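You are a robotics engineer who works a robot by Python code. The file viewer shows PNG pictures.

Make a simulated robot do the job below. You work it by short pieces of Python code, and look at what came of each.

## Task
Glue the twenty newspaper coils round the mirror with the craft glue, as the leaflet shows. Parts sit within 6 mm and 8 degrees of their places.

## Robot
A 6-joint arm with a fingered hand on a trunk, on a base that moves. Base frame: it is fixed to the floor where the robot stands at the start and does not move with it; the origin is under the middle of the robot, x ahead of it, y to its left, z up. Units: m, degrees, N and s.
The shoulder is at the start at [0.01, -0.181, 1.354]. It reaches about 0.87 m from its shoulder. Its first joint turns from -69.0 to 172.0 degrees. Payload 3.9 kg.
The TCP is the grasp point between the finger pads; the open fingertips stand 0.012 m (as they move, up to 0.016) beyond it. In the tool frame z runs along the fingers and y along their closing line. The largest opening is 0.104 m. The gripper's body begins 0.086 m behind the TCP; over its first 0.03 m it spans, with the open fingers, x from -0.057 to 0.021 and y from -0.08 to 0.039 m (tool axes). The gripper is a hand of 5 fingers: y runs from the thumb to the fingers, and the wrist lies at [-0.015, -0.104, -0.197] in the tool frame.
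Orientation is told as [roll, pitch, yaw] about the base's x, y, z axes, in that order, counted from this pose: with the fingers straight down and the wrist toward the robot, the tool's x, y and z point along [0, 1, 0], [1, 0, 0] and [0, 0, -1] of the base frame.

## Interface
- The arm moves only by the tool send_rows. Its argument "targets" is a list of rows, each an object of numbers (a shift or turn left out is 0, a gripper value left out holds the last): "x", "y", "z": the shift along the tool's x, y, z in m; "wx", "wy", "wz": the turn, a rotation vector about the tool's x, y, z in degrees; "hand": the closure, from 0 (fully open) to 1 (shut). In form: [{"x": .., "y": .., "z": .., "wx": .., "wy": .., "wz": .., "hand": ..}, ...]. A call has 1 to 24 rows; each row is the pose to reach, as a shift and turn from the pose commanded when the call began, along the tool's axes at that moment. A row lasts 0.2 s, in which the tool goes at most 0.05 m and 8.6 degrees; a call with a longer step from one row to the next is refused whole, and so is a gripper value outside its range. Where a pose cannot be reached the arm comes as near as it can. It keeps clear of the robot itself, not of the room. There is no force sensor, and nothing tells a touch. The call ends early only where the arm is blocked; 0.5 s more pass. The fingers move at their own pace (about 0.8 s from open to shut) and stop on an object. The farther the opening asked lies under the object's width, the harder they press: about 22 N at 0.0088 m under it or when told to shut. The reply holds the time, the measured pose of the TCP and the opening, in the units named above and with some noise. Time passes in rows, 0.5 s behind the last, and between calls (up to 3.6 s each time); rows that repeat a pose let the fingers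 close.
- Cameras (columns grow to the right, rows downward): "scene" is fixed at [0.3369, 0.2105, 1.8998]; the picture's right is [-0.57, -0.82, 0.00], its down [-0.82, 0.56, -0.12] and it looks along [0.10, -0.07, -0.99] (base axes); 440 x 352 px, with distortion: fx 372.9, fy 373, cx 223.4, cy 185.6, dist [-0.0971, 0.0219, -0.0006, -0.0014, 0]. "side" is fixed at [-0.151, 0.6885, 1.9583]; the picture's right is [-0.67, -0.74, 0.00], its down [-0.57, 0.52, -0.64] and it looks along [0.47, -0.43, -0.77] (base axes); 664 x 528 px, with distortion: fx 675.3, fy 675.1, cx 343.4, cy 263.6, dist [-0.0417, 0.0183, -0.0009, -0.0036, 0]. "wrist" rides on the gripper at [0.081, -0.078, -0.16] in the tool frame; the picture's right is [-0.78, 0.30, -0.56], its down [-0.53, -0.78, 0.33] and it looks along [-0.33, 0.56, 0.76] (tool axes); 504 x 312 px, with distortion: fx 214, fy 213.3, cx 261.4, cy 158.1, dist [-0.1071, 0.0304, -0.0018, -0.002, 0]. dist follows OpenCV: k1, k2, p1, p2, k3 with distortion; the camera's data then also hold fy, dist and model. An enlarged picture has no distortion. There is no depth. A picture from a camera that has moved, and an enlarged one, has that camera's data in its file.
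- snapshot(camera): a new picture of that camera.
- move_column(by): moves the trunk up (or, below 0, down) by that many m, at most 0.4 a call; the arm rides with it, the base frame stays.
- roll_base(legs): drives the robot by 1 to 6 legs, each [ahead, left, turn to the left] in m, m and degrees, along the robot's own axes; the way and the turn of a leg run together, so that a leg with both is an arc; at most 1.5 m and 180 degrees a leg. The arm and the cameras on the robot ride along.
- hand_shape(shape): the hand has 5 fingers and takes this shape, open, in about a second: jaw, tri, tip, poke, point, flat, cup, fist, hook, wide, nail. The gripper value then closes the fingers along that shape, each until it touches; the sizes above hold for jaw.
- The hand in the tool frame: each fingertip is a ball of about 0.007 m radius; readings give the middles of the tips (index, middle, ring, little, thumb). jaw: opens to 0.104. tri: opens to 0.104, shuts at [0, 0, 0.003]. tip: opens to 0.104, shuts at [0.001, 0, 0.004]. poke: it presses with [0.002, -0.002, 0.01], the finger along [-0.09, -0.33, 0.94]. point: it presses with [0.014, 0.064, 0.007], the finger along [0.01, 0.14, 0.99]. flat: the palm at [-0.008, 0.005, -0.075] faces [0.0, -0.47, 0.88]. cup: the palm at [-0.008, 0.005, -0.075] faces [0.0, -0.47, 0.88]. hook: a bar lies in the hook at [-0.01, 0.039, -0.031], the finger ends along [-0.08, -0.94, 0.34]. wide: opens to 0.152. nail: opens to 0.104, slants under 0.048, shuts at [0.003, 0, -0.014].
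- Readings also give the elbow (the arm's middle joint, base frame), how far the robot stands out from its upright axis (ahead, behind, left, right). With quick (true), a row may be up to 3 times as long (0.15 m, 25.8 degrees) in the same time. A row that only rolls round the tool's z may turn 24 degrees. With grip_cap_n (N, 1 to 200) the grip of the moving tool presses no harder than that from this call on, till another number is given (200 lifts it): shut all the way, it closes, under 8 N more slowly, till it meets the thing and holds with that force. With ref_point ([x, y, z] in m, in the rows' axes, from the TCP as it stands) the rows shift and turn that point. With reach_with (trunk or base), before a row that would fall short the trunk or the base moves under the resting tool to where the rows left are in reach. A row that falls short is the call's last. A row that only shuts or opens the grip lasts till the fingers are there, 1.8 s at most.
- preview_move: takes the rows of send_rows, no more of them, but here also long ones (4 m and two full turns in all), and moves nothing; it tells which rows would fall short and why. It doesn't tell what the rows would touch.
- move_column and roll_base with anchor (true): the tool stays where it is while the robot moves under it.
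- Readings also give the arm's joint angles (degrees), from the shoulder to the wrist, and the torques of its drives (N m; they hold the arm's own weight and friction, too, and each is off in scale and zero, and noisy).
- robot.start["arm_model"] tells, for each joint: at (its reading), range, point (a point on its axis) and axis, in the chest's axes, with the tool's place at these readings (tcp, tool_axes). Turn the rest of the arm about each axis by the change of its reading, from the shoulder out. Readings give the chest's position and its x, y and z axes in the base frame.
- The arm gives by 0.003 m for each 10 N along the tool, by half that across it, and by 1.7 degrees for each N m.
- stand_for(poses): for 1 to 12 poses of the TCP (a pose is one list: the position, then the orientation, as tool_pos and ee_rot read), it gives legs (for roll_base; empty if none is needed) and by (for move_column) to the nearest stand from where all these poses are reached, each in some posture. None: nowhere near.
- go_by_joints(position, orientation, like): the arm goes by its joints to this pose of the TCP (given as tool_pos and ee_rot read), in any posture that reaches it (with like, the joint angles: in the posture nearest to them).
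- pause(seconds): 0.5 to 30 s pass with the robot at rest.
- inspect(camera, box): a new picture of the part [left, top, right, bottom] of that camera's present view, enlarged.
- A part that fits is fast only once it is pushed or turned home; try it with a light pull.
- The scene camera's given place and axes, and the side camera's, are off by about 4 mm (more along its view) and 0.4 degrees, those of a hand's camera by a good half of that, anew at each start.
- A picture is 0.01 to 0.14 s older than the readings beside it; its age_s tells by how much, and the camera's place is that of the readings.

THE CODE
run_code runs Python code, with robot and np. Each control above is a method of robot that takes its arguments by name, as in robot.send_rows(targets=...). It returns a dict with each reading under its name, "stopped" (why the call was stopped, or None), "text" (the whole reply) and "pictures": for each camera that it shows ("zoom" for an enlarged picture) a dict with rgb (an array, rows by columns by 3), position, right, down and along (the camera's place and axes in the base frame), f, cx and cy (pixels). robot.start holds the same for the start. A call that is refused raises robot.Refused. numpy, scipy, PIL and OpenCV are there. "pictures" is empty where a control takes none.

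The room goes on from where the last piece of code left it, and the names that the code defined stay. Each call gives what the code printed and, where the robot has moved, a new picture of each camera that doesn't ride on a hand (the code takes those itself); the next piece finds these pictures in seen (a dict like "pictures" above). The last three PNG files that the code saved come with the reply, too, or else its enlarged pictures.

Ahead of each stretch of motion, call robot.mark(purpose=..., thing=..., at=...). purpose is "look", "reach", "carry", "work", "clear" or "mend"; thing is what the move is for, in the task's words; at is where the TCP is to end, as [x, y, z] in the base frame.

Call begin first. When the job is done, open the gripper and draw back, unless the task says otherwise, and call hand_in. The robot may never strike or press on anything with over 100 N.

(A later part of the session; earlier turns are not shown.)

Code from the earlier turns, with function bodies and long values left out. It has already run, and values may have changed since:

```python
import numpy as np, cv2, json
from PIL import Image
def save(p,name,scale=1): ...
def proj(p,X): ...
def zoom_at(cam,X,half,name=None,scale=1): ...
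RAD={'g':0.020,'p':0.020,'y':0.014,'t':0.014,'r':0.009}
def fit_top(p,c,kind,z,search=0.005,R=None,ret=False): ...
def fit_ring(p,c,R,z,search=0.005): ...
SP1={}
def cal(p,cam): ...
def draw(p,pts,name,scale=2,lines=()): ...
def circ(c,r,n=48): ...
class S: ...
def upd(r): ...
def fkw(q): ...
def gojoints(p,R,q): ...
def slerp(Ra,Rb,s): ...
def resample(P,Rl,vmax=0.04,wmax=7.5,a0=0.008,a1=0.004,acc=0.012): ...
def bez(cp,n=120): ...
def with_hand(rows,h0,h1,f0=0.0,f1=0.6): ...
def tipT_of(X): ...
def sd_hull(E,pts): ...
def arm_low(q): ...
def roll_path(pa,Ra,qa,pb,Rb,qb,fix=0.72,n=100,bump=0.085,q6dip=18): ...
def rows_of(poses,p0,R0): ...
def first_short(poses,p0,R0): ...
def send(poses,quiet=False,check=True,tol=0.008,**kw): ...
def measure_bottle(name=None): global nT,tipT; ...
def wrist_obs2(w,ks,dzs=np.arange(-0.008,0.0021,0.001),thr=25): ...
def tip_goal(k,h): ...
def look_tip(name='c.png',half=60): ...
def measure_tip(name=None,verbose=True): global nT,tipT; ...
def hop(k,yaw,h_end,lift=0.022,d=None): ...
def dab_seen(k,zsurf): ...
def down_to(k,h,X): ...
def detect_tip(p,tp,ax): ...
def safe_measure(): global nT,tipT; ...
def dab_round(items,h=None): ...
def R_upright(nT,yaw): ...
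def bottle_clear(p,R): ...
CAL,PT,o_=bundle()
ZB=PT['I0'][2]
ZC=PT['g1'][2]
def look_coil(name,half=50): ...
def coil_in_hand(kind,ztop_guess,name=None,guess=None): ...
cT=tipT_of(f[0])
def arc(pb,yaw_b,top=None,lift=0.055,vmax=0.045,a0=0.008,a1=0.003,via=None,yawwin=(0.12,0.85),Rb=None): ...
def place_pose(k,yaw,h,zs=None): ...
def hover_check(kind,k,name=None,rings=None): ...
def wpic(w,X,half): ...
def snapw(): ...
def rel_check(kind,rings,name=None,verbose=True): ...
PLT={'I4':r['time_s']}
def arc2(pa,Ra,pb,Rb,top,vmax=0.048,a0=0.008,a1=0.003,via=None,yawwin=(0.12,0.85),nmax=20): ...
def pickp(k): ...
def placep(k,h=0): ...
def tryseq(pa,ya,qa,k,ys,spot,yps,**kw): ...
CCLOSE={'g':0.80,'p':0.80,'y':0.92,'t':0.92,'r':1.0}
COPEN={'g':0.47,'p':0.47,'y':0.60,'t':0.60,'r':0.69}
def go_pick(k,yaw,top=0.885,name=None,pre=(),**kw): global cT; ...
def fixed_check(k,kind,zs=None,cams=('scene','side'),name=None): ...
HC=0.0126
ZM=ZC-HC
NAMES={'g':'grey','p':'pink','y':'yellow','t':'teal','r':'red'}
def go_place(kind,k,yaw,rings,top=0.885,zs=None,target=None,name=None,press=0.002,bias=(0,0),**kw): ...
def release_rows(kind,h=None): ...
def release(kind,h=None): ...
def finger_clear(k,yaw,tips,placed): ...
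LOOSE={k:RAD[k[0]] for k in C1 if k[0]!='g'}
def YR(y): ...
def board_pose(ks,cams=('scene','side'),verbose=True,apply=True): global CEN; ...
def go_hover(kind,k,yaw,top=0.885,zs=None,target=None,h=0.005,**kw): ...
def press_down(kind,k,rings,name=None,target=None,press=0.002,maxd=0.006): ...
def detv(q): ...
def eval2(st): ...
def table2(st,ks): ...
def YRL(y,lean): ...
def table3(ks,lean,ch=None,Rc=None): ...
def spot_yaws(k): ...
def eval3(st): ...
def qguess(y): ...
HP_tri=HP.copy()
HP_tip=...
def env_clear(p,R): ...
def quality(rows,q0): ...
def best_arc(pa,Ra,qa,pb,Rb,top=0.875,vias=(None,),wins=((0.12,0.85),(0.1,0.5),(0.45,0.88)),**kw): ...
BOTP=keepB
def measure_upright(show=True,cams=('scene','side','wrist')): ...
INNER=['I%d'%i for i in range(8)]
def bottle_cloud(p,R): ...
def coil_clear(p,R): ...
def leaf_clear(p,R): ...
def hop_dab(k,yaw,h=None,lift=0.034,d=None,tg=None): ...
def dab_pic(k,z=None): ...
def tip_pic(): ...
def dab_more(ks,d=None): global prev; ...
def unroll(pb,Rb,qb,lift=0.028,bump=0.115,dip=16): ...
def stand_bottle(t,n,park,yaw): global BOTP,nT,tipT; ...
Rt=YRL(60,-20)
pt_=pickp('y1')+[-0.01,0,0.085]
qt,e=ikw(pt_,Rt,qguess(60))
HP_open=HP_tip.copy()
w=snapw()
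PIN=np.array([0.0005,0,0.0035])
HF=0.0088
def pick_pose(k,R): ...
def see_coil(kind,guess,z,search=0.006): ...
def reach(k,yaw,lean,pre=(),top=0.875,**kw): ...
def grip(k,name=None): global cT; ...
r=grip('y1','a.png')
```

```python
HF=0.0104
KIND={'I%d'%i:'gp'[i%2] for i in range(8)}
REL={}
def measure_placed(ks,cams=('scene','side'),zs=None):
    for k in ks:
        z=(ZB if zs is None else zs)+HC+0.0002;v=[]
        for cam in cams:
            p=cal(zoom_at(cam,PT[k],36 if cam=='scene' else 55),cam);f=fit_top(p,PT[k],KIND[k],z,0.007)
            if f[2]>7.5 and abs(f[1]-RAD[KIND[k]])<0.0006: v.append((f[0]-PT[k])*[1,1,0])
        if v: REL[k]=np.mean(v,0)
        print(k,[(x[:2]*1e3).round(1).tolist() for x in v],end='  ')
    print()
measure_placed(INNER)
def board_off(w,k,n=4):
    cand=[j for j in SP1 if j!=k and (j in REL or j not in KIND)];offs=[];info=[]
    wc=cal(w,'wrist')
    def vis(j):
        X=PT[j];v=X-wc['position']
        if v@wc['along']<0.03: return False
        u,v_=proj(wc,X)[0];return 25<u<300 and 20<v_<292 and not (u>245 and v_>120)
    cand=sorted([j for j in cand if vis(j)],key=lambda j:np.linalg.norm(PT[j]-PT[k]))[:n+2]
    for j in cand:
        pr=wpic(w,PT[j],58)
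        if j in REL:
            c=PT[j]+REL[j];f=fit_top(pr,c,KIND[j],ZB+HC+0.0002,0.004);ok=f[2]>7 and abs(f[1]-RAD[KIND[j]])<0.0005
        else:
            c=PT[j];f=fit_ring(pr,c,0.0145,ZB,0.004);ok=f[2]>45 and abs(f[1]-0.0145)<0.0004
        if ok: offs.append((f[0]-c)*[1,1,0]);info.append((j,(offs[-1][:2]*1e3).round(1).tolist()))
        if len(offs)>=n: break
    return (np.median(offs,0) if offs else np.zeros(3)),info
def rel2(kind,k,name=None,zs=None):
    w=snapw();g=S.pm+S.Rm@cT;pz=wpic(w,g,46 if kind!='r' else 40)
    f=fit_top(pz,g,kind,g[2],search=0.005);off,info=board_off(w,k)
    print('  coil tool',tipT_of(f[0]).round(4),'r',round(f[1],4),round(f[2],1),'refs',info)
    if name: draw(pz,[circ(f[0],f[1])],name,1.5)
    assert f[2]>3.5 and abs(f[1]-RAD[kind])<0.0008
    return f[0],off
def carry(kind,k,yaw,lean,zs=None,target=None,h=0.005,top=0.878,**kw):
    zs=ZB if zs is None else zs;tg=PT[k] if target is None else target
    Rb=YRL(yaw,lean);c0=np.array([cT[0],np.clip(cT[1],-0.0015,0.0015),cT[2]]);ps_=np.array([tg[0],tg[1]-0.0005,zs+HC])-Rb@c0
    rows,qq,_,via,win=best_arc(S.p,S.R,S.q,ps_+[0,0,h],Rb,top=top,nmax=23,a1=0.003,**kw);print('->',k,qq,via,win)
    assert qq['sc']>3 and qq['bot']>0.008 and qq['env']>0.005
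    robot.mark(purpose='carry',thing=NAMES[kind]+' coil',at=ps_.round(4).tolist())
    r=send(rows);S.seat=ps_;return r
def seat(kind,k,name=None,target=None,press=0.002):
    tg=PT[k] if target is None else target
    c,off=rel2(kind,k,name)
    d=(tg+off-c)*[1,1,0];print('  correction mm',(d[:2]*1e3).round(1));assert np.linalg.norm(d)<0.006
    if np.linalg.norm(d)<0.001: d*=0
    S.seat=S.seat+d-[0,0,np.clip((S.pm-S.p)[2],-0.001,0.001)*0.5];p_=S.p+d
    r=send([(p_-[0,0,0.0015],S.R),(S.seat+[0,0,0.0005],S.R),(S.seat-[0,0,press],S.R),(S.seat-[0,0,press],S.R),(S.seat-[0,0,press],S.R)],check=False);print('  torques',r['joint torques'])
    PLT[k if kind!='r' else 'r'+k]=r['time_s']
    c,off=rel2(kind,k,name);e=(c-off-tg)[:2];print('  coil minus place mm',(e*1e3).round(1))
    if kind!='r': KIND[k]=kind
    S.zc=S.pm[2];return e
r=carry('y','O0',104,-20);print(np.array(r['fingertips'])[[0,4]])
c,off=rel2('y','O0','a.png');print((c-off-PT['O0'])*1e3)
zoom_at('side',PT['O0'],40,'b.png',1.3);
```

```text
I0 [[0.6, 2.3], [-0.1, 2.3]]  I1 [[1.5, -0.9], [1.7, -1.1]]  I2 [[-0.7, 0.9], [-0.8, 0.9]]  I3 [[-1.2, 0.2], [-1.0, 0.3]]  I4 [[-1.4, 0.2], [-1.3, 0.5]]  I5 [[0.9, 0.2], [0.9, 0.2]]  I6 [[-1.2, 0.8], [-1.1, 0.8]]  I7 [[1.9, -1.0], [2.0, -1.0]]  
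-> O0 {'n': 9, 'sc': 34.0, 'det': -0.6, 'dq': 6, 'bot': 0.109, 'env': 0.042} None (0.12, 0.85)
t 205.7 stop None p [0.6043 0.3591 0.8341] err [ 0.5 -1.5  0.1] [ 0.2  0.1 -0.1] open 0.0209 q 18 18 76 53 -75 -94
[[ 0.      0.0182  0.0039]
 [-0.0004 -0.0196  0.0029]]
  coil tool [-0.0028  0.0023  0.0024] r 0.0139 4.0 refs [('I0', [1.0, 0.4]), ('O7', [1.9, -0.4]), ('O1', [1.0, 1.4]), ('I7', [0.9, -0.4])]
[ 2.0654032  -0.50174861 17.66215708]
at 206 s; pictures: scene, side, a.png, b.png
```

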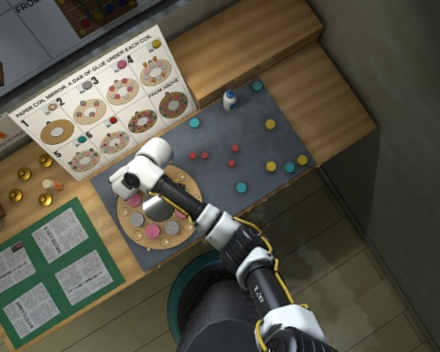

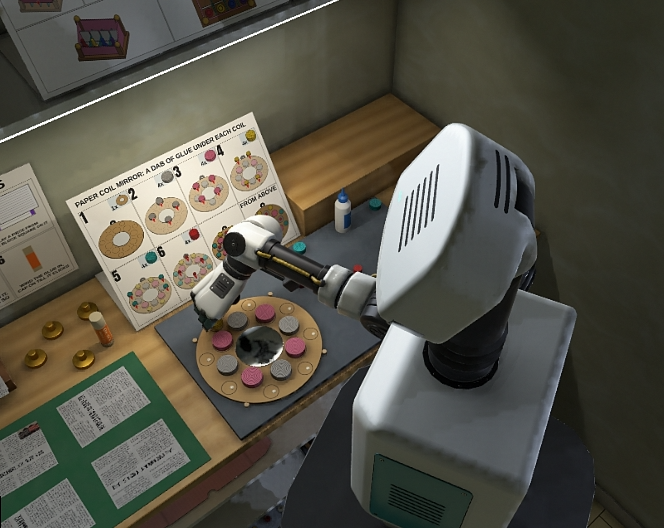

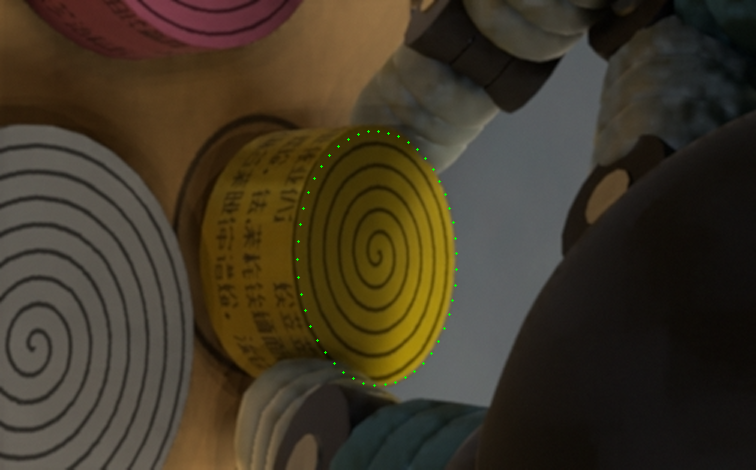

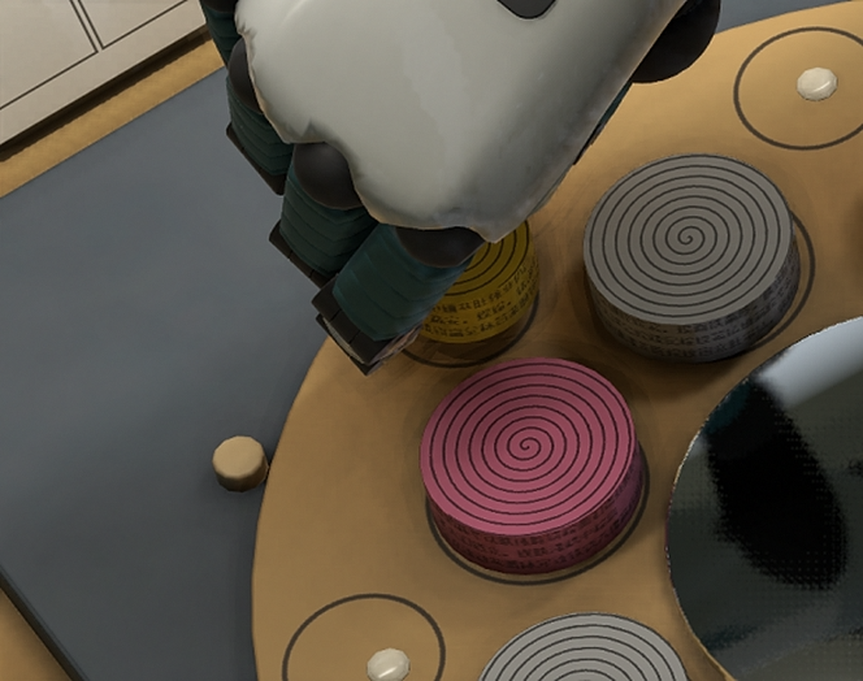

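```python
def seat(kind,k,name=None,target=None,press=0.002,gain=0.8):
    tg=PT[k] if target is None else target
    c,off=rel2(kind,k,name)
    d=(tg+off-c)*[gain,gain,0];print('  correction mm',(d[:2]*1e3).round(1));assert np.linalg.norm(d)<0.005
    if np.linalg.norm(d)<0.0008: d*=0
    S.seat=S.seat+d;p_=S.p+d
    r=send([(p_-[0,0,0.0015],S.R),(S.seat+[0,0,0.0005],S.R),(S.seat-[0,0,press],S.R),(S.seat-[0,0,press],S.R),(S.seat-[0,0,press],S.R)],check=False);print('  torques',r['joint torques'])
    PLT[k if kind!='r' else 'r'+k]=r['time_s']
    c,off=rel2(kind,k,name);e=(c-off-tg)[:2];print('  coil minus place mm',(e*1e3).round(1))
    if kind!='r': KIND[k]=kind
    return e
def release(kind,h=None):
    h={'y':0.635,'t':0.635,'r':0.72}[kind] if h is None else h
    p=np.array([S.p[0],S.p[1],S.seat[2]+0.0005])
    robot.mark(purpose='clear',thing=NAMES[kind]+' coil',at=(p+[0,0,0.04]).round(4).tolist())
    return [(p,S.R,S.h),(p,S.R,h)]
e=seat('y','O0','a.png',gain=0.6)
r=reach('y4',110,0,pre=release('y'))
board_pose(['O1','O2','O3','O4','O7'],verbose=False);fixed_check('O0','y',name='b.png');measure_placed(['O0'])
r=grip('y4','c.png')
```

```text
coil tool [-0.0028  0.0023  0.0025] r 0.0139 3.8 refs [('I0', [1.0, 0.5]), ('O7', [1.8, -0.4]), ('O1', [1.0, 1.4]), ('I7', [0.9, -0.4])]
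  correction mm [-1.2  0.3]
t 207.1 stop None p [0.6029 0.361  0.8291] err [0.4 0.1 2.1] [ 0.2  0.  -0.2] open 0.0208 q 18 17 76 53 -74 -95
  torques [12.41, 5.04, 0.25, 7.09, 0.11, 0.22, -0.13]
  coil tool [ 0.0008 -0.0001  0.0011] r 0.0138 4.5 refs [('I0', [-0.3, -0.5]), ('O7', [0.5, -1.0]), ('O1', [-0.1, -0.2]), ('I7', [-0.1, -0.9])]
  coil minus place mm [-1.3 -1.1]
y4 {'n': 15, 'sc': 24.2, 'det': -0.33, 'dq': 9, 'bot': 0.138, 'env': 0.088} None (0.1, 0.5)
t 212.6 stop None p [ 0.3758 -0.0942  0.8232] err [-1.1  1.4 -0.4] [ 0.3 -0.1  0.2] open 0.0434 q -21 65 55 113 -82 -134

board shift mm [-2.5  1.2] turn -0.03 n 10 res 0.4
   O0 scene off mm [-2.8 -1.9] r 0.0138 13.7
   O0 side off mm [-2.2 -1.8] r 0.0137 10.0
   height over board mm 13.0
O0 [[-2.9, -1.9], [-2.9, -1.5]]  
  tips [[0.0001, 0.0277, 0.0044], [-0.0002, -0.0297, 0.0035]] coil-mid mm [-0.5 -1. ] dz 0.8 r 0.014 10.4
t 214.0 stop None p [ 0.3756 -0.0944  0.8232] err [-1.3  1.2 -0.4] [ 0.3 -0.1  0.2] open 0.0261 q -21 65 55 113 -82 -134
  gripped [[0.0002, 0.0185, 0.0028], [-0.0003, -0.0192, 0.0032]] coil in tool [0.0001 0.0003 0.0009] 0.014 8.3
at 214 s; pictures: scene, side, a.png, b.png, c.png
```

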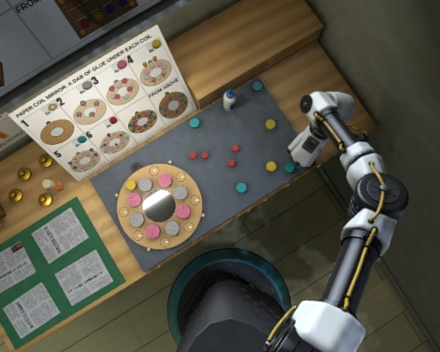

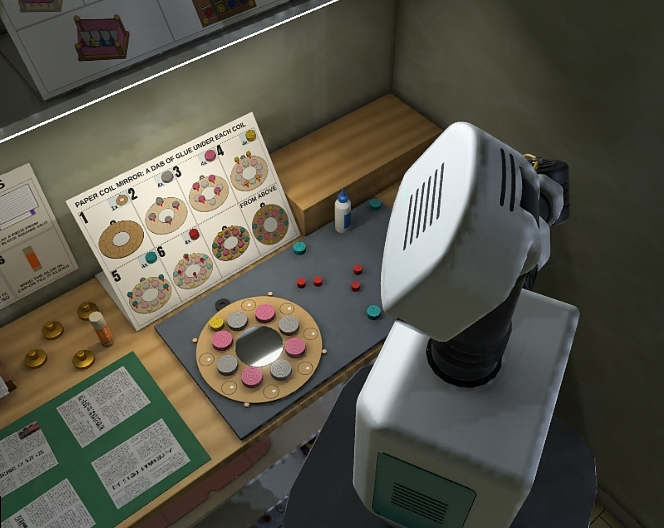

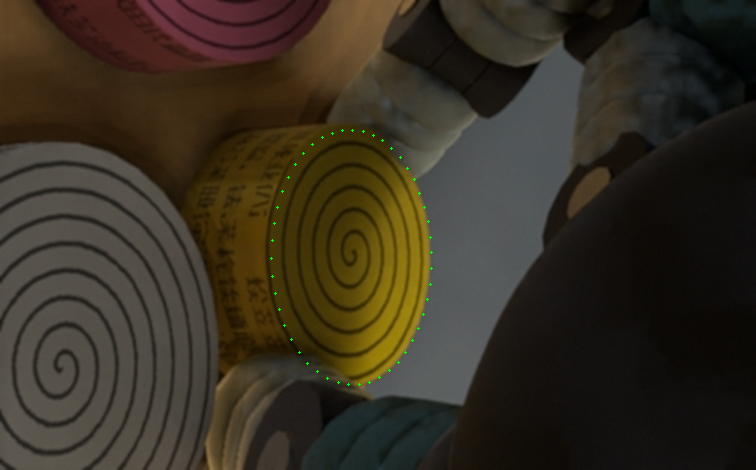

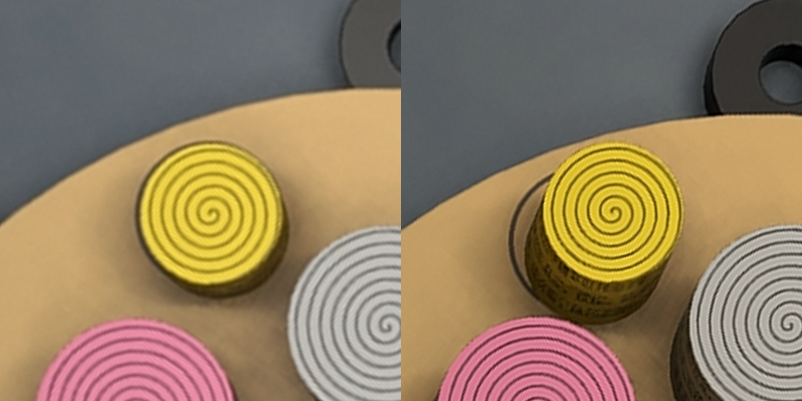

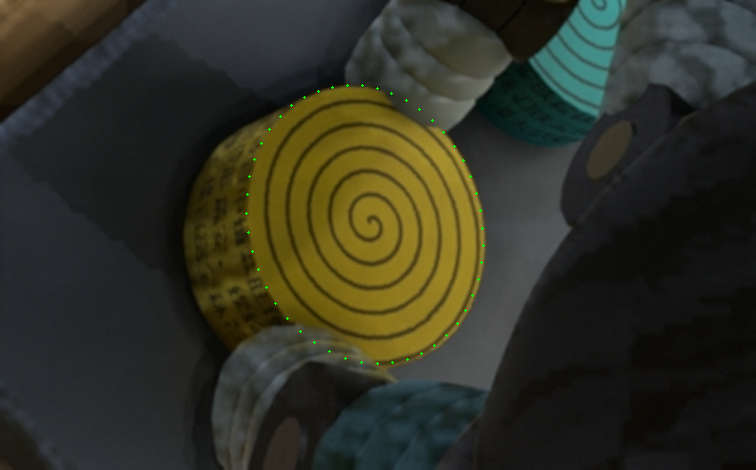

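```python
carry('y','O4',105,0)
seat('y','O4','s.png')
```

```text
-> O4 {'n': 13, 'sc': 13.4, 'det': -0.09, 'dq': 18, 'bot': 0.205, 'env': 0.241} None (0.45, 0.88)
t 217.8 stop None p [0.4056 0.289  0.8337] err [ 0.3 -0.8  0.1] [0.1 0.2 0.2] open 0.0261 q -10 29 108 64 -84 -72
  coil tool [0.0005 0.0021 0.0009] r 0.0138 5.9 refs []
  correction mm [ 0.5 -0.2]
t 218.9 stop None p [0.4055 0.2906 0.8298] err [0.2 0.8 3.2] [0.2 0.1 0.2] open 0.0264 q -10 28 107 63 -84 -73
  torques [5.01, 7.22, 0.4, 5.78, -0.23, 0.16, -0.13]
  coil tool [0.0014 0.001  0.0009] r 0.0138 6.3 refs []
  coil minus place mm [-1.2  0.6]
at 219 s; pictures: scene, side, s.png
```

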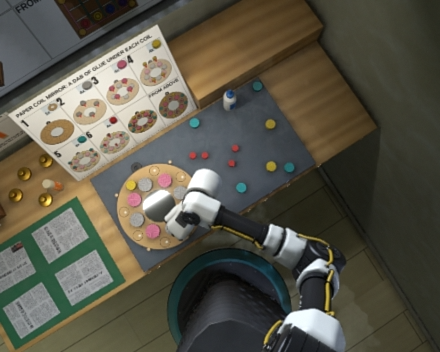

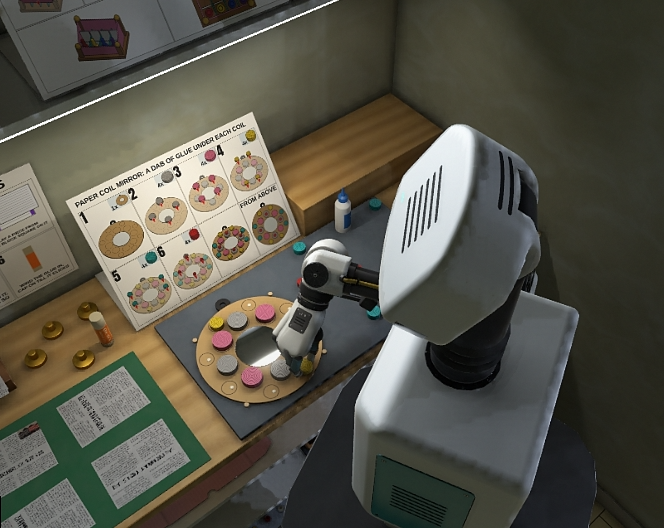

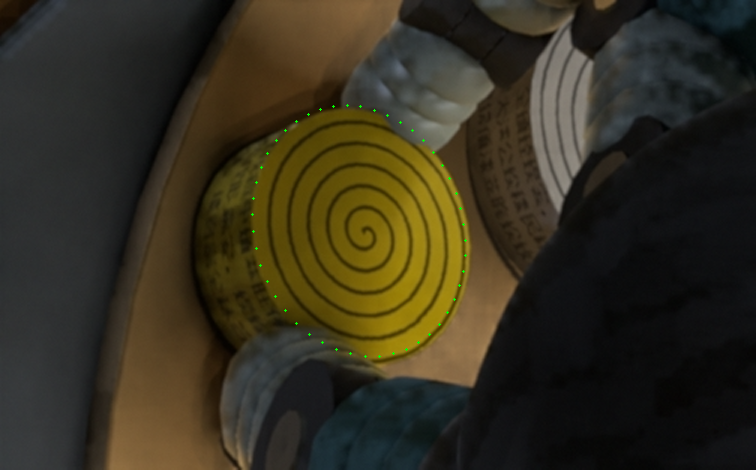

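```python
fixed_check('O4','y',cams=('side',))
reach('y3',75,20,pre=release('y'))
board_pose(['O1','O2','O3','O5','O6','O7'])
measure_placed(['O4','O0'])
grip('y3','g.png')
```

```text
O4 side off mm [-0.8  0.2] r 0.0136 4.7
y3 {'n': 11, 'sc': 27.0, 'det': -0.29, 'dq': 13, 'bot': 0.121, 'env': 0.177} None (0.12, 0.85)
t 223.3 stop None p [ 0.4145 -0.0099  0.8228] err [-0.7 -1.2 -0.4] [-0.1 -0.2  0.1] open 0.043 q -11 59 58 109 -81 -87
O1 scene [-2.5  1.1] 100 | O1 side [-2.5  1.1] 100 | O2 scene [-2.5  1.2] 100 | O2 side [-2.5  1.2] 100 | O3 scene [-2.6  1. ] 100 | O3 side [-2.5  1.1] 100 | O5 scene [-2.7  1.4] 100 | O5 side [-2.9  1.4] 100 | O6 scene [-2.6  1.2] 100 | O6 side [-2.6  1.2] 100 | O7 scene [-2.6  1.1] 100 | O7 side [-2.6  1.1] 100 | 
board shift mm [-2.6  1.2] turn -0.04 n 12 res 0.2
O4 [[-0.7, -0.6], [-0.5, -0.4]]  O0 [[-2.8, -1.9], [-2.8, -1.5]]  
  tips [[-0.0001, 0.0286, 0.0035], [0.0005, -0.0303, 0.0037]] coil-mid mm [-0.5  3. ] dz 0.6 r 0.014 10.4
t 225.2 stop None p [ 0.4144 -0.0059  0.8224] err [-0.3 -0.2 -0.8] [-0.1 -0.2  0.1] open 0.0246 q -12 60 59 110 -80 -87
  gripped [[0.0002, 0.0173, 0.0039], [-0.0002, -0.0205, 0.0031]] coil in tool [-0.0009  0.0003 -0.0002] 0.014 7.3
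at 225 s; pictures: scene, side, g.png
```

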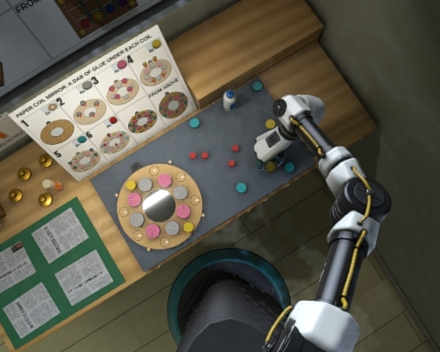

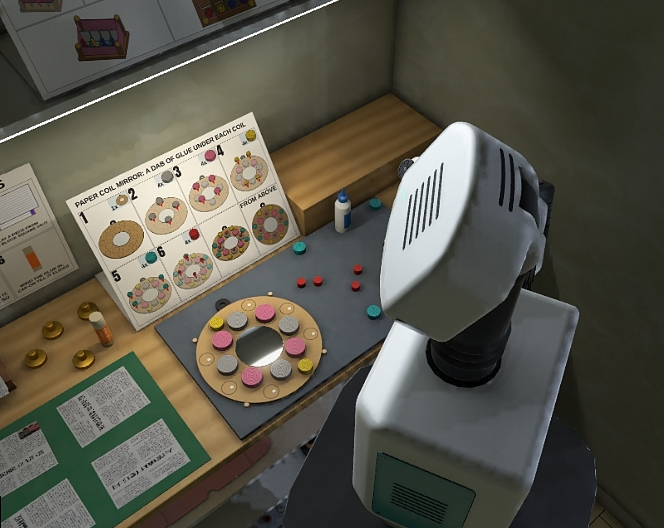

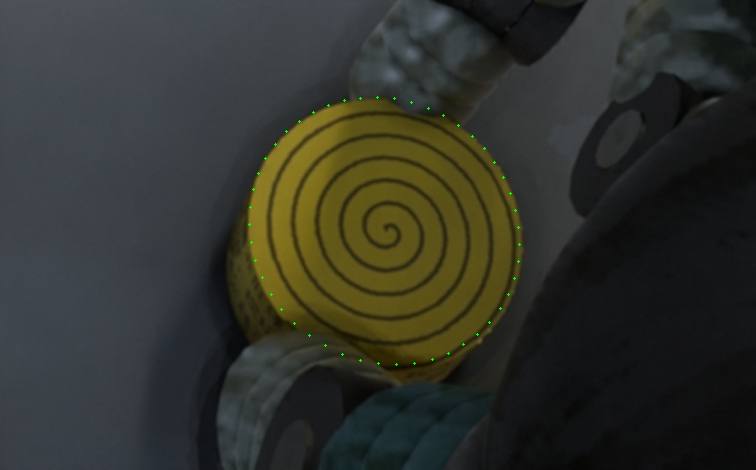

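```python
carry('y','O3',68,20)
seat('y','O3','s.png')
fixed_check('O3','y',cams=('side','scene'))
```

```text
-> O3 {'n': 13, 'sc': 29.1, 'det': -0.32, 'dq': 11, 'bot': 0.122, 'env': 0.178} None (0.45, 0.88)
t 228.9 stop None p [0.4077 0.371  0.8343] err [-0.1 -0.3  1.5] [0.  0.1 0.1] open 0.0244 q -6 16 105 54 -80 -33
  coil tool [ 0.0001 -0.0034  0.0002] r 0.0138 5.0 refs []
  correction mm [1.9 3. ]
t 230.0 stop None p [0.4089 0.3745 0.828 ] err [-0.9  0.2  2.2] [ 0.1 -0.1  0.1] open 0.0244 q -5 16 104 53 -80 -34
  torques [6.42, 3.2, 0.21, 7.05, -0.24, 0.22, -0.19]
  coil tool [-0.0011 -0.0015 -0.0003] r 0.0141 5.7 refs []
  coil minus place mm [0.7 1. ]
   O3 side off mm [3. 2.] r 0.0142 4.8
   O3 scene off mm [1.2 1.3] r 0.0138 5.3
   height over board mm 13.8
at 230 s; pictures: scene, side, s.png
```

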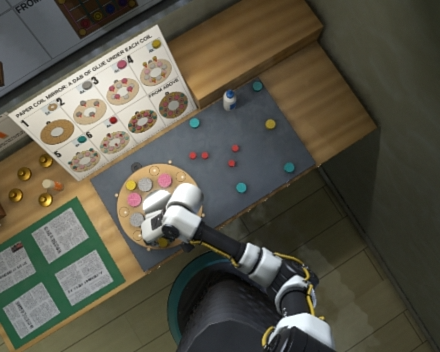

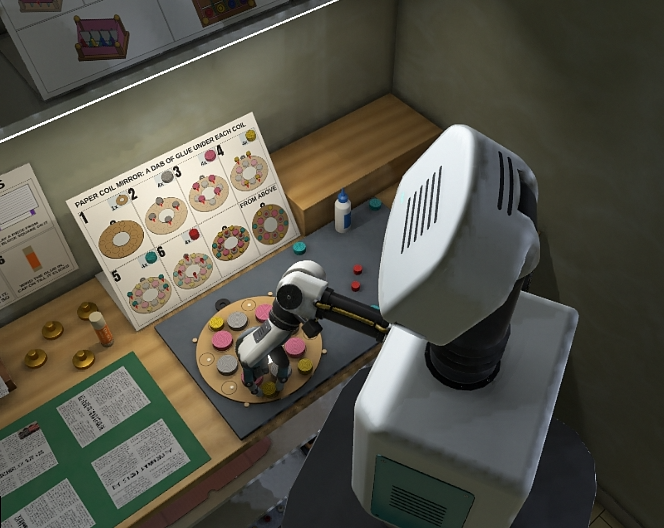

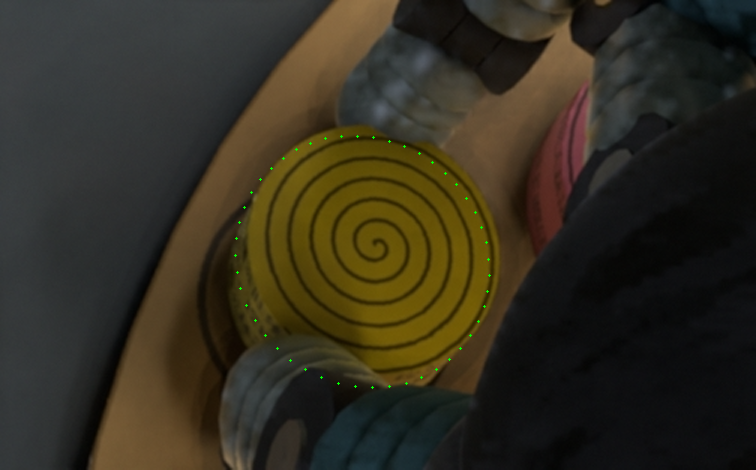

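```python
fixed_check('O3','y',cams=('side','scene'),name='f.png')
```

```text
O3 side off mm [3.  1.9] r 0.0143 4.8
   O3 scene off mm [1.2 1.3] r 0.0138 5.3
   height over board mm 13.9
at 230 s; pictures: f.png
```

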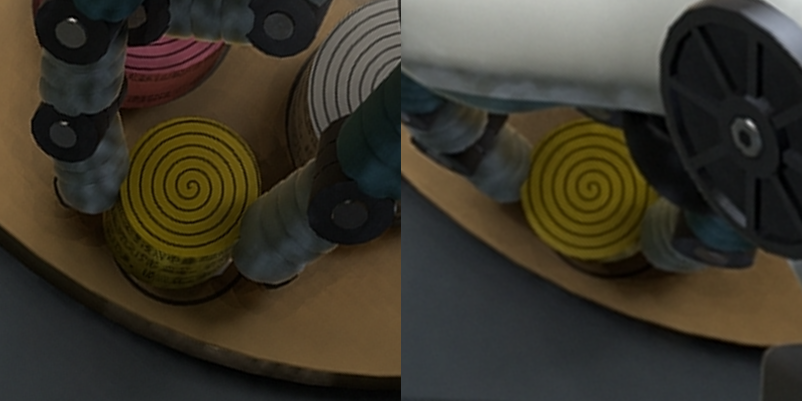

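```python
R=YRL(-45,-20);pk=pick_pose('y2',R)
for vias in [(None,),((0.45,0.1),),((0.55,0.1),)]:
    rows,qq,q,via,win=best_arc(S.p,S.R,S.q,pk,R,top=0.875,nmax=21,a1=0.002,vias=vias)
    print(qq,via,win,np.round(q))
```

```text
{'n': 19, 'sc': 24.7, 'det': -0.25, 'dq': 10, 'bot': 0.057, 'env': 0.097} None (0.12, 0.85) [-10.  42.   0.  74.   0. -69.  68.]
{'n': 22, 'sc': 13.6, 'det': -0.46, 'dq': 9, 'bot': 0.063, 'env': 0.097} (0.45, 0.1) (0.1, 0.5) [-10.  42.   0.  74.   0. -69.  68.]
{'n': 20, 'sc': 30.1, 'det': -0.32, 'dq': 8, 'bot': 0.039, 'env': 0.092} (0.55, 0.1) (0.12, 0.85) [-10.  42.   0.  74.   0. -69.  68.]
at 230 s; pictures: none, as the robot has not moved
```

```python
reach('y2',-45,-20,pre=release('y'))
board_pose(['O1','O2','O5','O6','O7'],verbose=False)
measure_placed(['O3','O4','O0'])
grip('y2','g.png')
```

```text
y2 {'n': 19, 'sc': 24.6, 'det': -0.25, 'dq': 10, 'bot': 0.057, 'env': 0.097} None (0.12, 0.85)
t 235.2 stop None p [ 0.5195 -0.0816  0.8234] err [ 0.4 -0.1 -0.1] [0.1 0.1 0.1] open 0.0431 q -11 42 76 0 -70 68

board shift mm [-2.5  1.2] turn -0.03 n 10 res 0.4
O3 [[2.3, 2.2], [2.5, 2.3]]  O4 [[-0.7, -0.5], [-0.6, -0.4]]  O0 [[-2.9, -1.9], [-2.9, -1.5]]  
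  tips [[0.0003, 0.0285, 0.0041], [-0.0014, -0.0306, 0.0024]] coil-mid mm [ 0.6 -1.7] dz -0.5 r 0.0142 9.1
t 236.6 stop None p [ 0.5198 -0.0826  0.8243] err [0.1 0.5 0.8] [0.1 0.1 0.1] open 0.0245 q -11 42 75 0 -69 68
  gripped [[0.0008, 0.0178, 0.0033], [0.0004, -0.0193, 0.0026]] coil in tool [-0.0014  0.0014  0.0027] 0.014 7.2
at 237 s; pictures: scene, side, g.png
```

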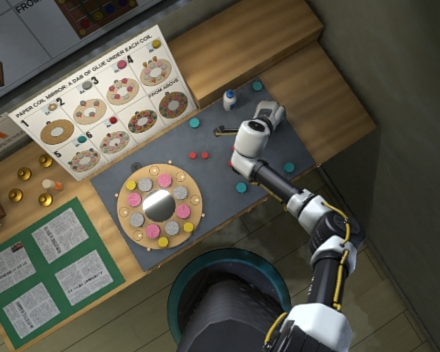

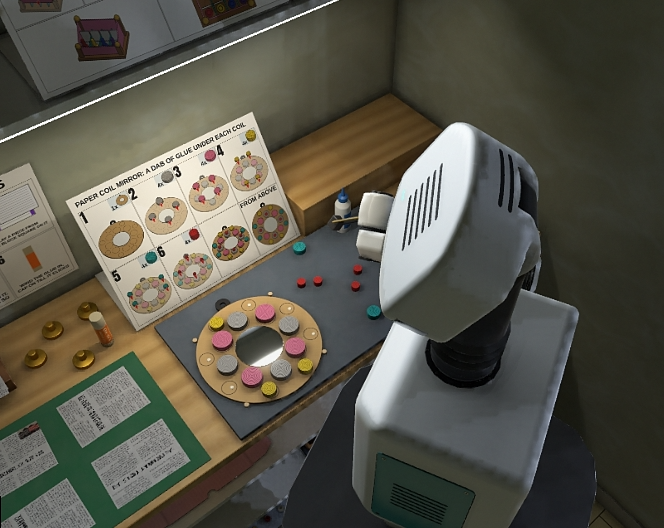

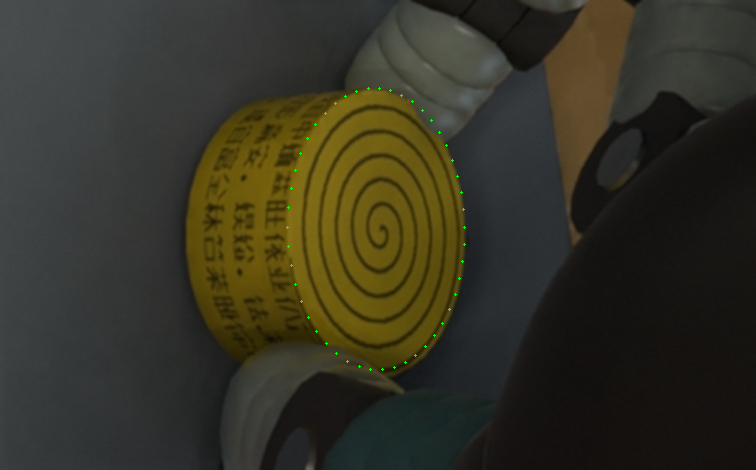

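```python
carry('y','O7',-25,-20)
c,off=rel2('y','O7','s.png');print('wrist: coil-place',((c-off-PT['O7'])*1e3).round(1))
g=S.pm+S.Rm@cT;print('kin',((g-PT['O7'])*1e3).round(1))
fixed_check('O7','y',zs=g[2]-HC,cams=('side','scene'),name='f.png')
```

```text
-> O7 {'n': 13, 'sc': 16.3, 'det': -0.58, 'dq': 6, 'bot': 0.033, 'env': 0.062} None (0.12, 0.85)
t 240.2 stop None p [0.6017 0.2826 0.8362] err [ 1.8 -1.5  1.5] [0.  0.1 0.1] open 0.0243 q 19 0 65 -42 -74 51
  coil tool [ 0.0012 -0.0009  0.0018] r 0.0137 7.3 refs [('I0', [-1.4, -0.9]), ('O0', [-1.3, -1.1]), ('I1', [-2.1, -0.9])]
wrist: coil-place [ 2.2  2.4 19.1]
kin [ 1.8 -2.  19.1]
   O7 side off mm [1.9 2.8] r 0.0142 3.6
   O7 scene off mm [1.4 8.3] r 0.014 2.6
   height over board mm 26.7
at 240 s; pictures: scene, side, s.png, f.png
```

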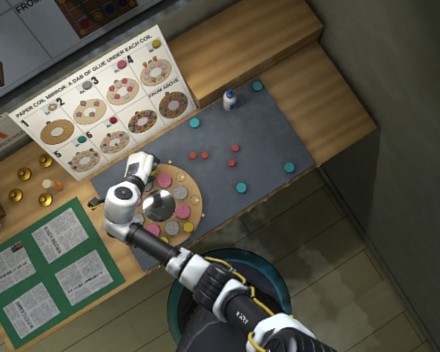

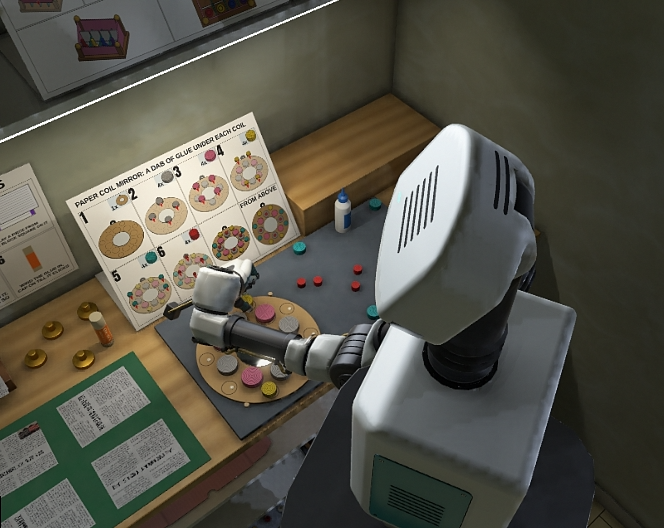

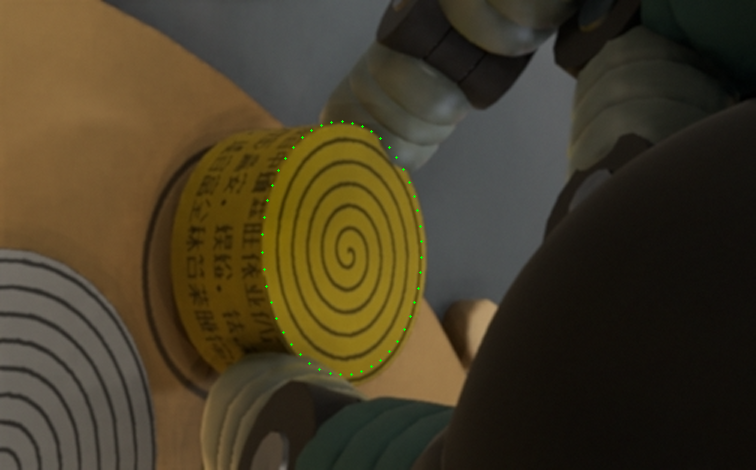

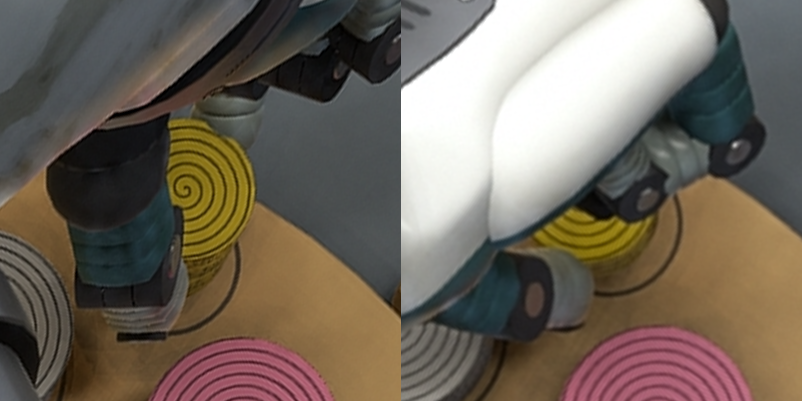

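```python
seat('y','O7','s.png',gain=0.75)
fixed_check('O7','y',cams=('side','scene'),name='f.png')
```

```text
coil tool [ 0.0012 -0.0009  0.0017] r 0.0137 7.4 refs [('I0', [-1.4, -0.8]), ('O0', [-1.3, -1.1]), ('I1', [-2.1, -0.9])]
  correction mm [-1.6 -1.8]
t 241.3 stop None p [0.5993 0.283  0.8285] err [1.  0.7 0.8] [0.  0.1 0.1] open 0.0241 q 19 0 64 -42 -73 52
  torques [13.3, 0.51, 0.1, 7.55, -0.95, 0.01, -0.11]
  coil tool [0.001  0.0008 0.0018] r 0.0134 7.5 refs [('I0', [0.6, 0.1]), ('O0', [0.0, -0.4]), ('I1', [0.1, -0.5])]
  coil minus place mm [-0.2  1.4]
   O7 side off mm [0.1 0.6] r 0.0136 4.0
   O7 scene off mm [-0.9  6.7] r 0.0139 2.5
   height over board mm 21.5
at 241 s; pictures: scene, side, s.png, f.png
```

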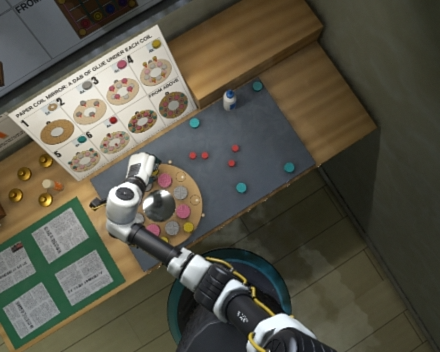

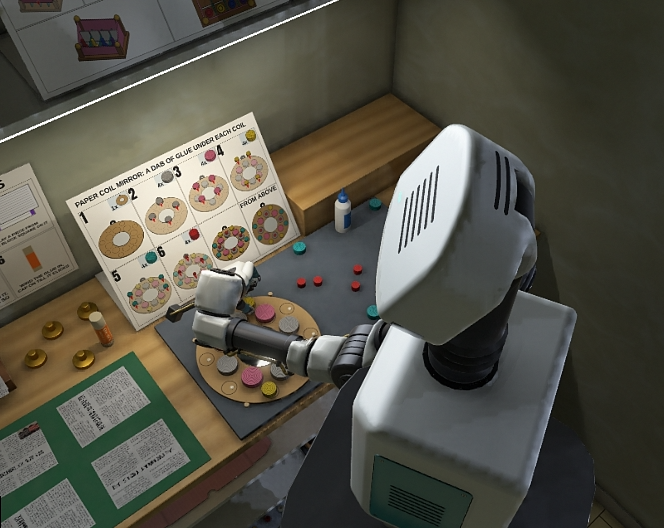

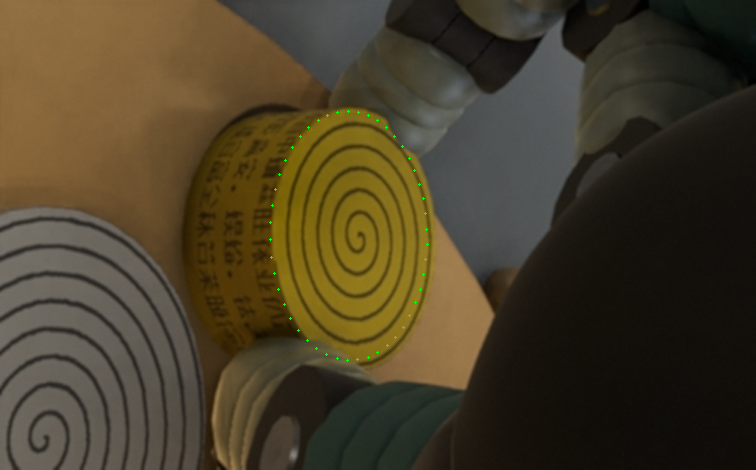

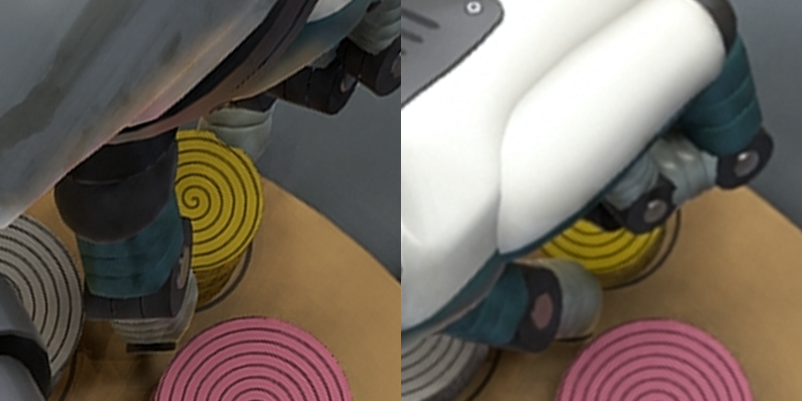

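```python
R=YRL(-70,20);pk=pick_pose('t2',R)
for vias in [(None,),((0.52,0.02),),((0.54,-0.12),),((0.5,-0.1),),((0.48,-0.05),)]:
    rows,qq,q,via,win=best_arc(S.p,S.R,S.q,pk,R,top=0.875,nmax=21,a1=0.002,vias=vias)
    print(qq,via,win,np.round(q),round(min(leaf_clear(*x[:2]) for x in rows),3))
print(BOTP)
p=zoom_at('scene',np.array([0.64,-0.07,0.82]),110);save(p,'z.png') if False else Image.fromarray(p['rgb']).save('z.png')
```

```text
{'n': 13, 'sc': 16.9, 'det': -0.35, 'dq': 7, 'bot': -0.003, 'env': 0.013} None (0.12, 0.85) [  6.  43.   0.  47.   7. -38.  98.] 0.06
{'n': 16, 'sc': 16.8, 'det': -0.35, 'dq': 12, 'bot': 0.028, 'env': 0.013} (0.52, 0.02) (0.1, 0.5) [  6.  43.   0.  47.   7. -38.  98.] 0.08
{'n': 15, 'sc': 16.9, 'det': -0.35, 'dq': 12, 'bot': 0.023, 'env': 0.013} (0.54, -0.12) (0.1, 0.5) [  6.  43.   0.  47.   7. -38.  98.] 0.08
{'n': 15, 'sc': 16.8, 'det': -0.35, 'dq': 11, 'bot': 0.032, 'env': 0.013} (0.5, -0.1) (0.12, 0.85) [  6.  43.   0.  47.   7. -38.  98.] 0.08
{'n': 14, 'sc': 16.8, 'det': -0.35, 'dq': 12, 'bot': 0.035, 'env': 0.013} (0.48, -0.05) (0.12, 0.85) [  6.  43.   0.  47.   7. -38.  98.] 0.081
[ 0.63932387 -0.01728467  0.80965973]
at 241 s; pictures: z.png
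```

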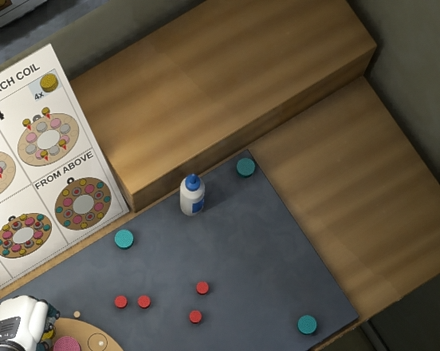

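```python
reach('t2',-70,20,pre=release('y'),vias=((0.48,-0.05),(0.5,-0.1)))
board_pose(['O1','O2','O5','O6'],verbose=False)
measure_placed(['O7','O3','O4','O0'])
f,pz=see_coil('t',PT['t2'],ZC);draw(pz,[circ(f[0],f[1])],'g.png',1.5);print(f, S.r['fingertips'])
```

```text
t2 {'n': 14, 'sc': 16.8, 'det': -0.35, 'dq': 12, 'bot': 0.035, 'env': 0.013} (0.48, -0.05) (0.12, 0.85)
t 245.7 stop None p [ 0.6347 -0.1198  0.8232] err [-1.6 -0.9  0. ] [ 0.   0.2 -0.1] open 0.0436 q 5 43 49 7 -39 98

board shift mm [-2.6  1.2] turn -0.08 n 8 res 0.3
O7 [[-0.9, 1.3], [-0.6, 1.3]]  O3 [[2.3, 2.1], [2.5, 2.2]]  O4 [[-0.7, -0.7], [-0.5, -0.4]]  O0 [[-2.8, -1.8]]  
(array([ 0.63674756, -0.11803493,  0.82225973]), np.float64(0.014014610551787047), np.float64(8.544080038301)) [[0.0001, 0.0292, 0.0035], [-0.0087, -0.0039, -0.0468], [-0.0251, -0.0063, -0.055], [-0.0353, -0.0082, -0.0618], [0.0003, -0.0283, 0.0028]]
at 246 s; pictures: scene, side, g.png
```

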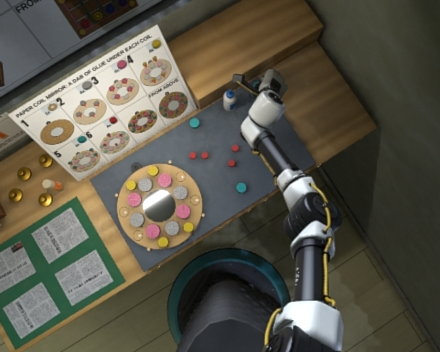

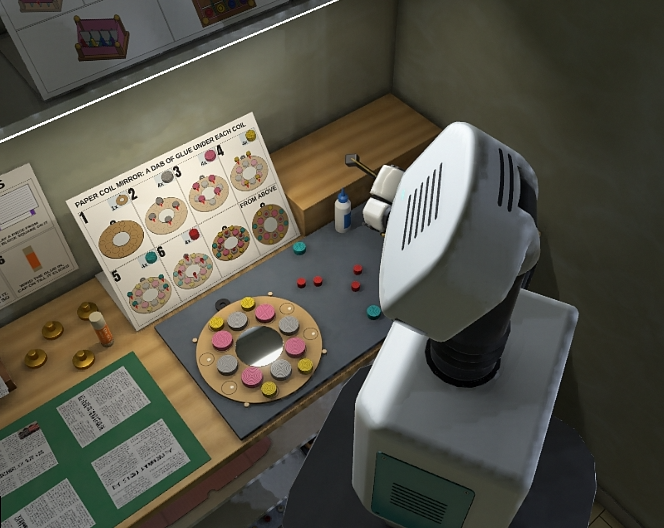

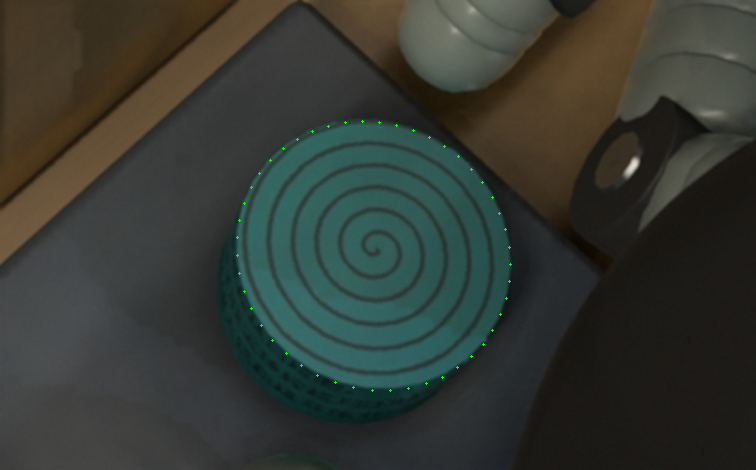

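```python
grip('t2','g.png')
Rb=YRL(-25,20);ps_=PT['O5']+[0,0,HC+0.005]
for vias in [(None,),((0.52,0.02),),((0.54,-0.12),),((0.5,-0.1),),((0.48,-0.05),)]:
    rows,qq,q,via,win=best_arc(S.p,S.R,S.q,ps_,Rb,top=0.878,nmax=23,a1=0.003,vias=vias)
    print(qq,via,win,np.round(q))
```

```text
tips [[0.0001, 0.0292, 0.0035], [0.0003, -0.0283, 0.0028]] coil-mid mm [0.7 1.8] dz -0.2 r 0.014 8.4
t 248.0 stop None p [ 0.6366 -0.1164  0.8242] err [-0.4  0.7  1. ] [ 0.   0.2 -0.1] open 0.0255 q 5 43 49 6 -40 98
  gripped [[0.0004, 0.0175, 0.0038], [0.0, -0.0198, 0.0023]] coil in tool [-0.0003  0.0007  0.0019] 0.0141 7.1
{'n': 14, 'sc': 25.5, 'det': -0.4, 'dq': 12, 'bot': 0.018, 'env': 0.013} None (0.45, 0.88) [-27.  15.   0. 110. -13. -48.  73.]
{'n': 14, 'sc': 25.4, 'det': -0.38, 'dq': 13, 'bot': 0.03, 'env': 0.013} (0.52, 0.02) (0.45, 0.88) [-27.  15.   0. 110. -13. -48.  73.]
{'n': 13, 'sc': 25.6, 'det': -0.25, 'dq': 15, 'bot': 0.034, 'env': 0.013} (0.54, -0.12) (0.45, 0.88) [-27.  15.   0. 110. -13. -48.  73.]
{'n': 14, 'sc': 22.8, 'det': -0.21, 'dq': 15, 'bot': 0.033, 'env': 0.013} (0.5, -0.1) (0.45, 0.88) [-27.  15.   0. 110. -13. -48.  73.]
{'n': 14, 'sc': 25.4, 'det': -0.26, 'dq': 14, 'bot': 0.033, 'env': 0.013} (0.48, -0.05) (0.45, 0.88) [-27.  15.   0. 110. -13. -48.  73.]
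at 248 s; pictures: scene, side, g.png
```

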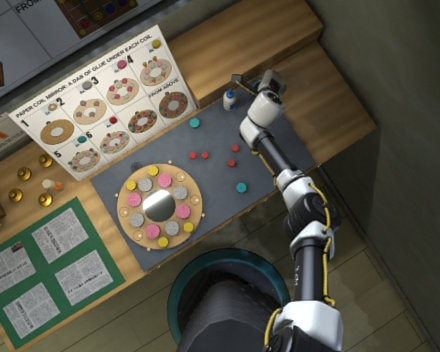

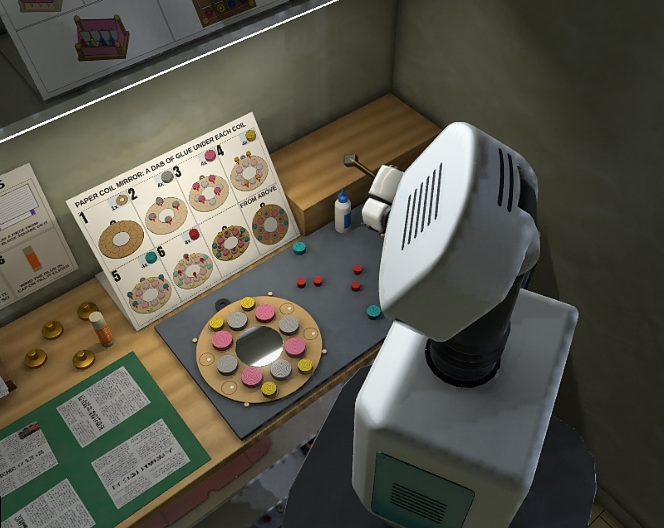

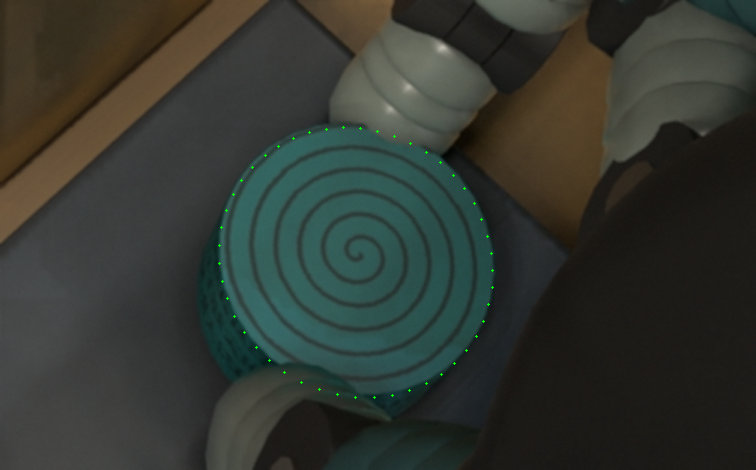

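```python
carry('t','O5',-25,20,vias=((0.52,0.02),))
seat('t','O5','s.png')
fixed_check('O5','t',cams=('side','scene'),name='f.png')
```

```text
-> O5 {'n': 14, 'sc': 25.4, 'det': -0.37, 'dq': 13, 'bot': 0.03, 'env': 0.013} (0.52, 0.02) (0.45, 0.88)
t 252.0 stop None p [0.4591 0.2299 0.8345] err [ 0.2 -0.4 -0.1] [ 0.2 -0.1  0.2] open 0.0243 q -27 15 110 -12 -48 72
  coil tool [-0.0005  0.0005  0.0019] r 0.0141 10.4 refs [('I6', [0.0, -0.9]), ('I5', [-0.2, -0.9]), ('O4', [-0.3, -0.7]), ('I4', [-0.4, -0.9])]
  correction mm [-0.2  0.1]
t 253.2 stop None p [0.4595 0.228  0.8272] err [ 0.6 -2.3 -0.4] [ 0.1 -0.2  0.2] open 0.0258 q -27 15 109 -13 -47 73
  torques [1.51, 4.46, 0.29, 7.23, -0.92, 0.26, -0.13]
  coil tool [ 0.0021 -0.0014  0.0028] r 0.0142 10.0 refs [('I6', [-0.8, 1.1]), ('I5', [-0.9, 1.1]), ('O4', [-0.9, 1.4]), ('I4', [-1.0, 1.1])]
  coil minus place mm [ 0.7 -0.8]
   O5 side off mm [-0.1 -0.2] r 0.0139 8.3
   O5 scene off mm [0.8 0.9] r 0.0129 6.2
   height over board mm 12.9
at 253 s; pictures: scene, side, s.png, f.png
```

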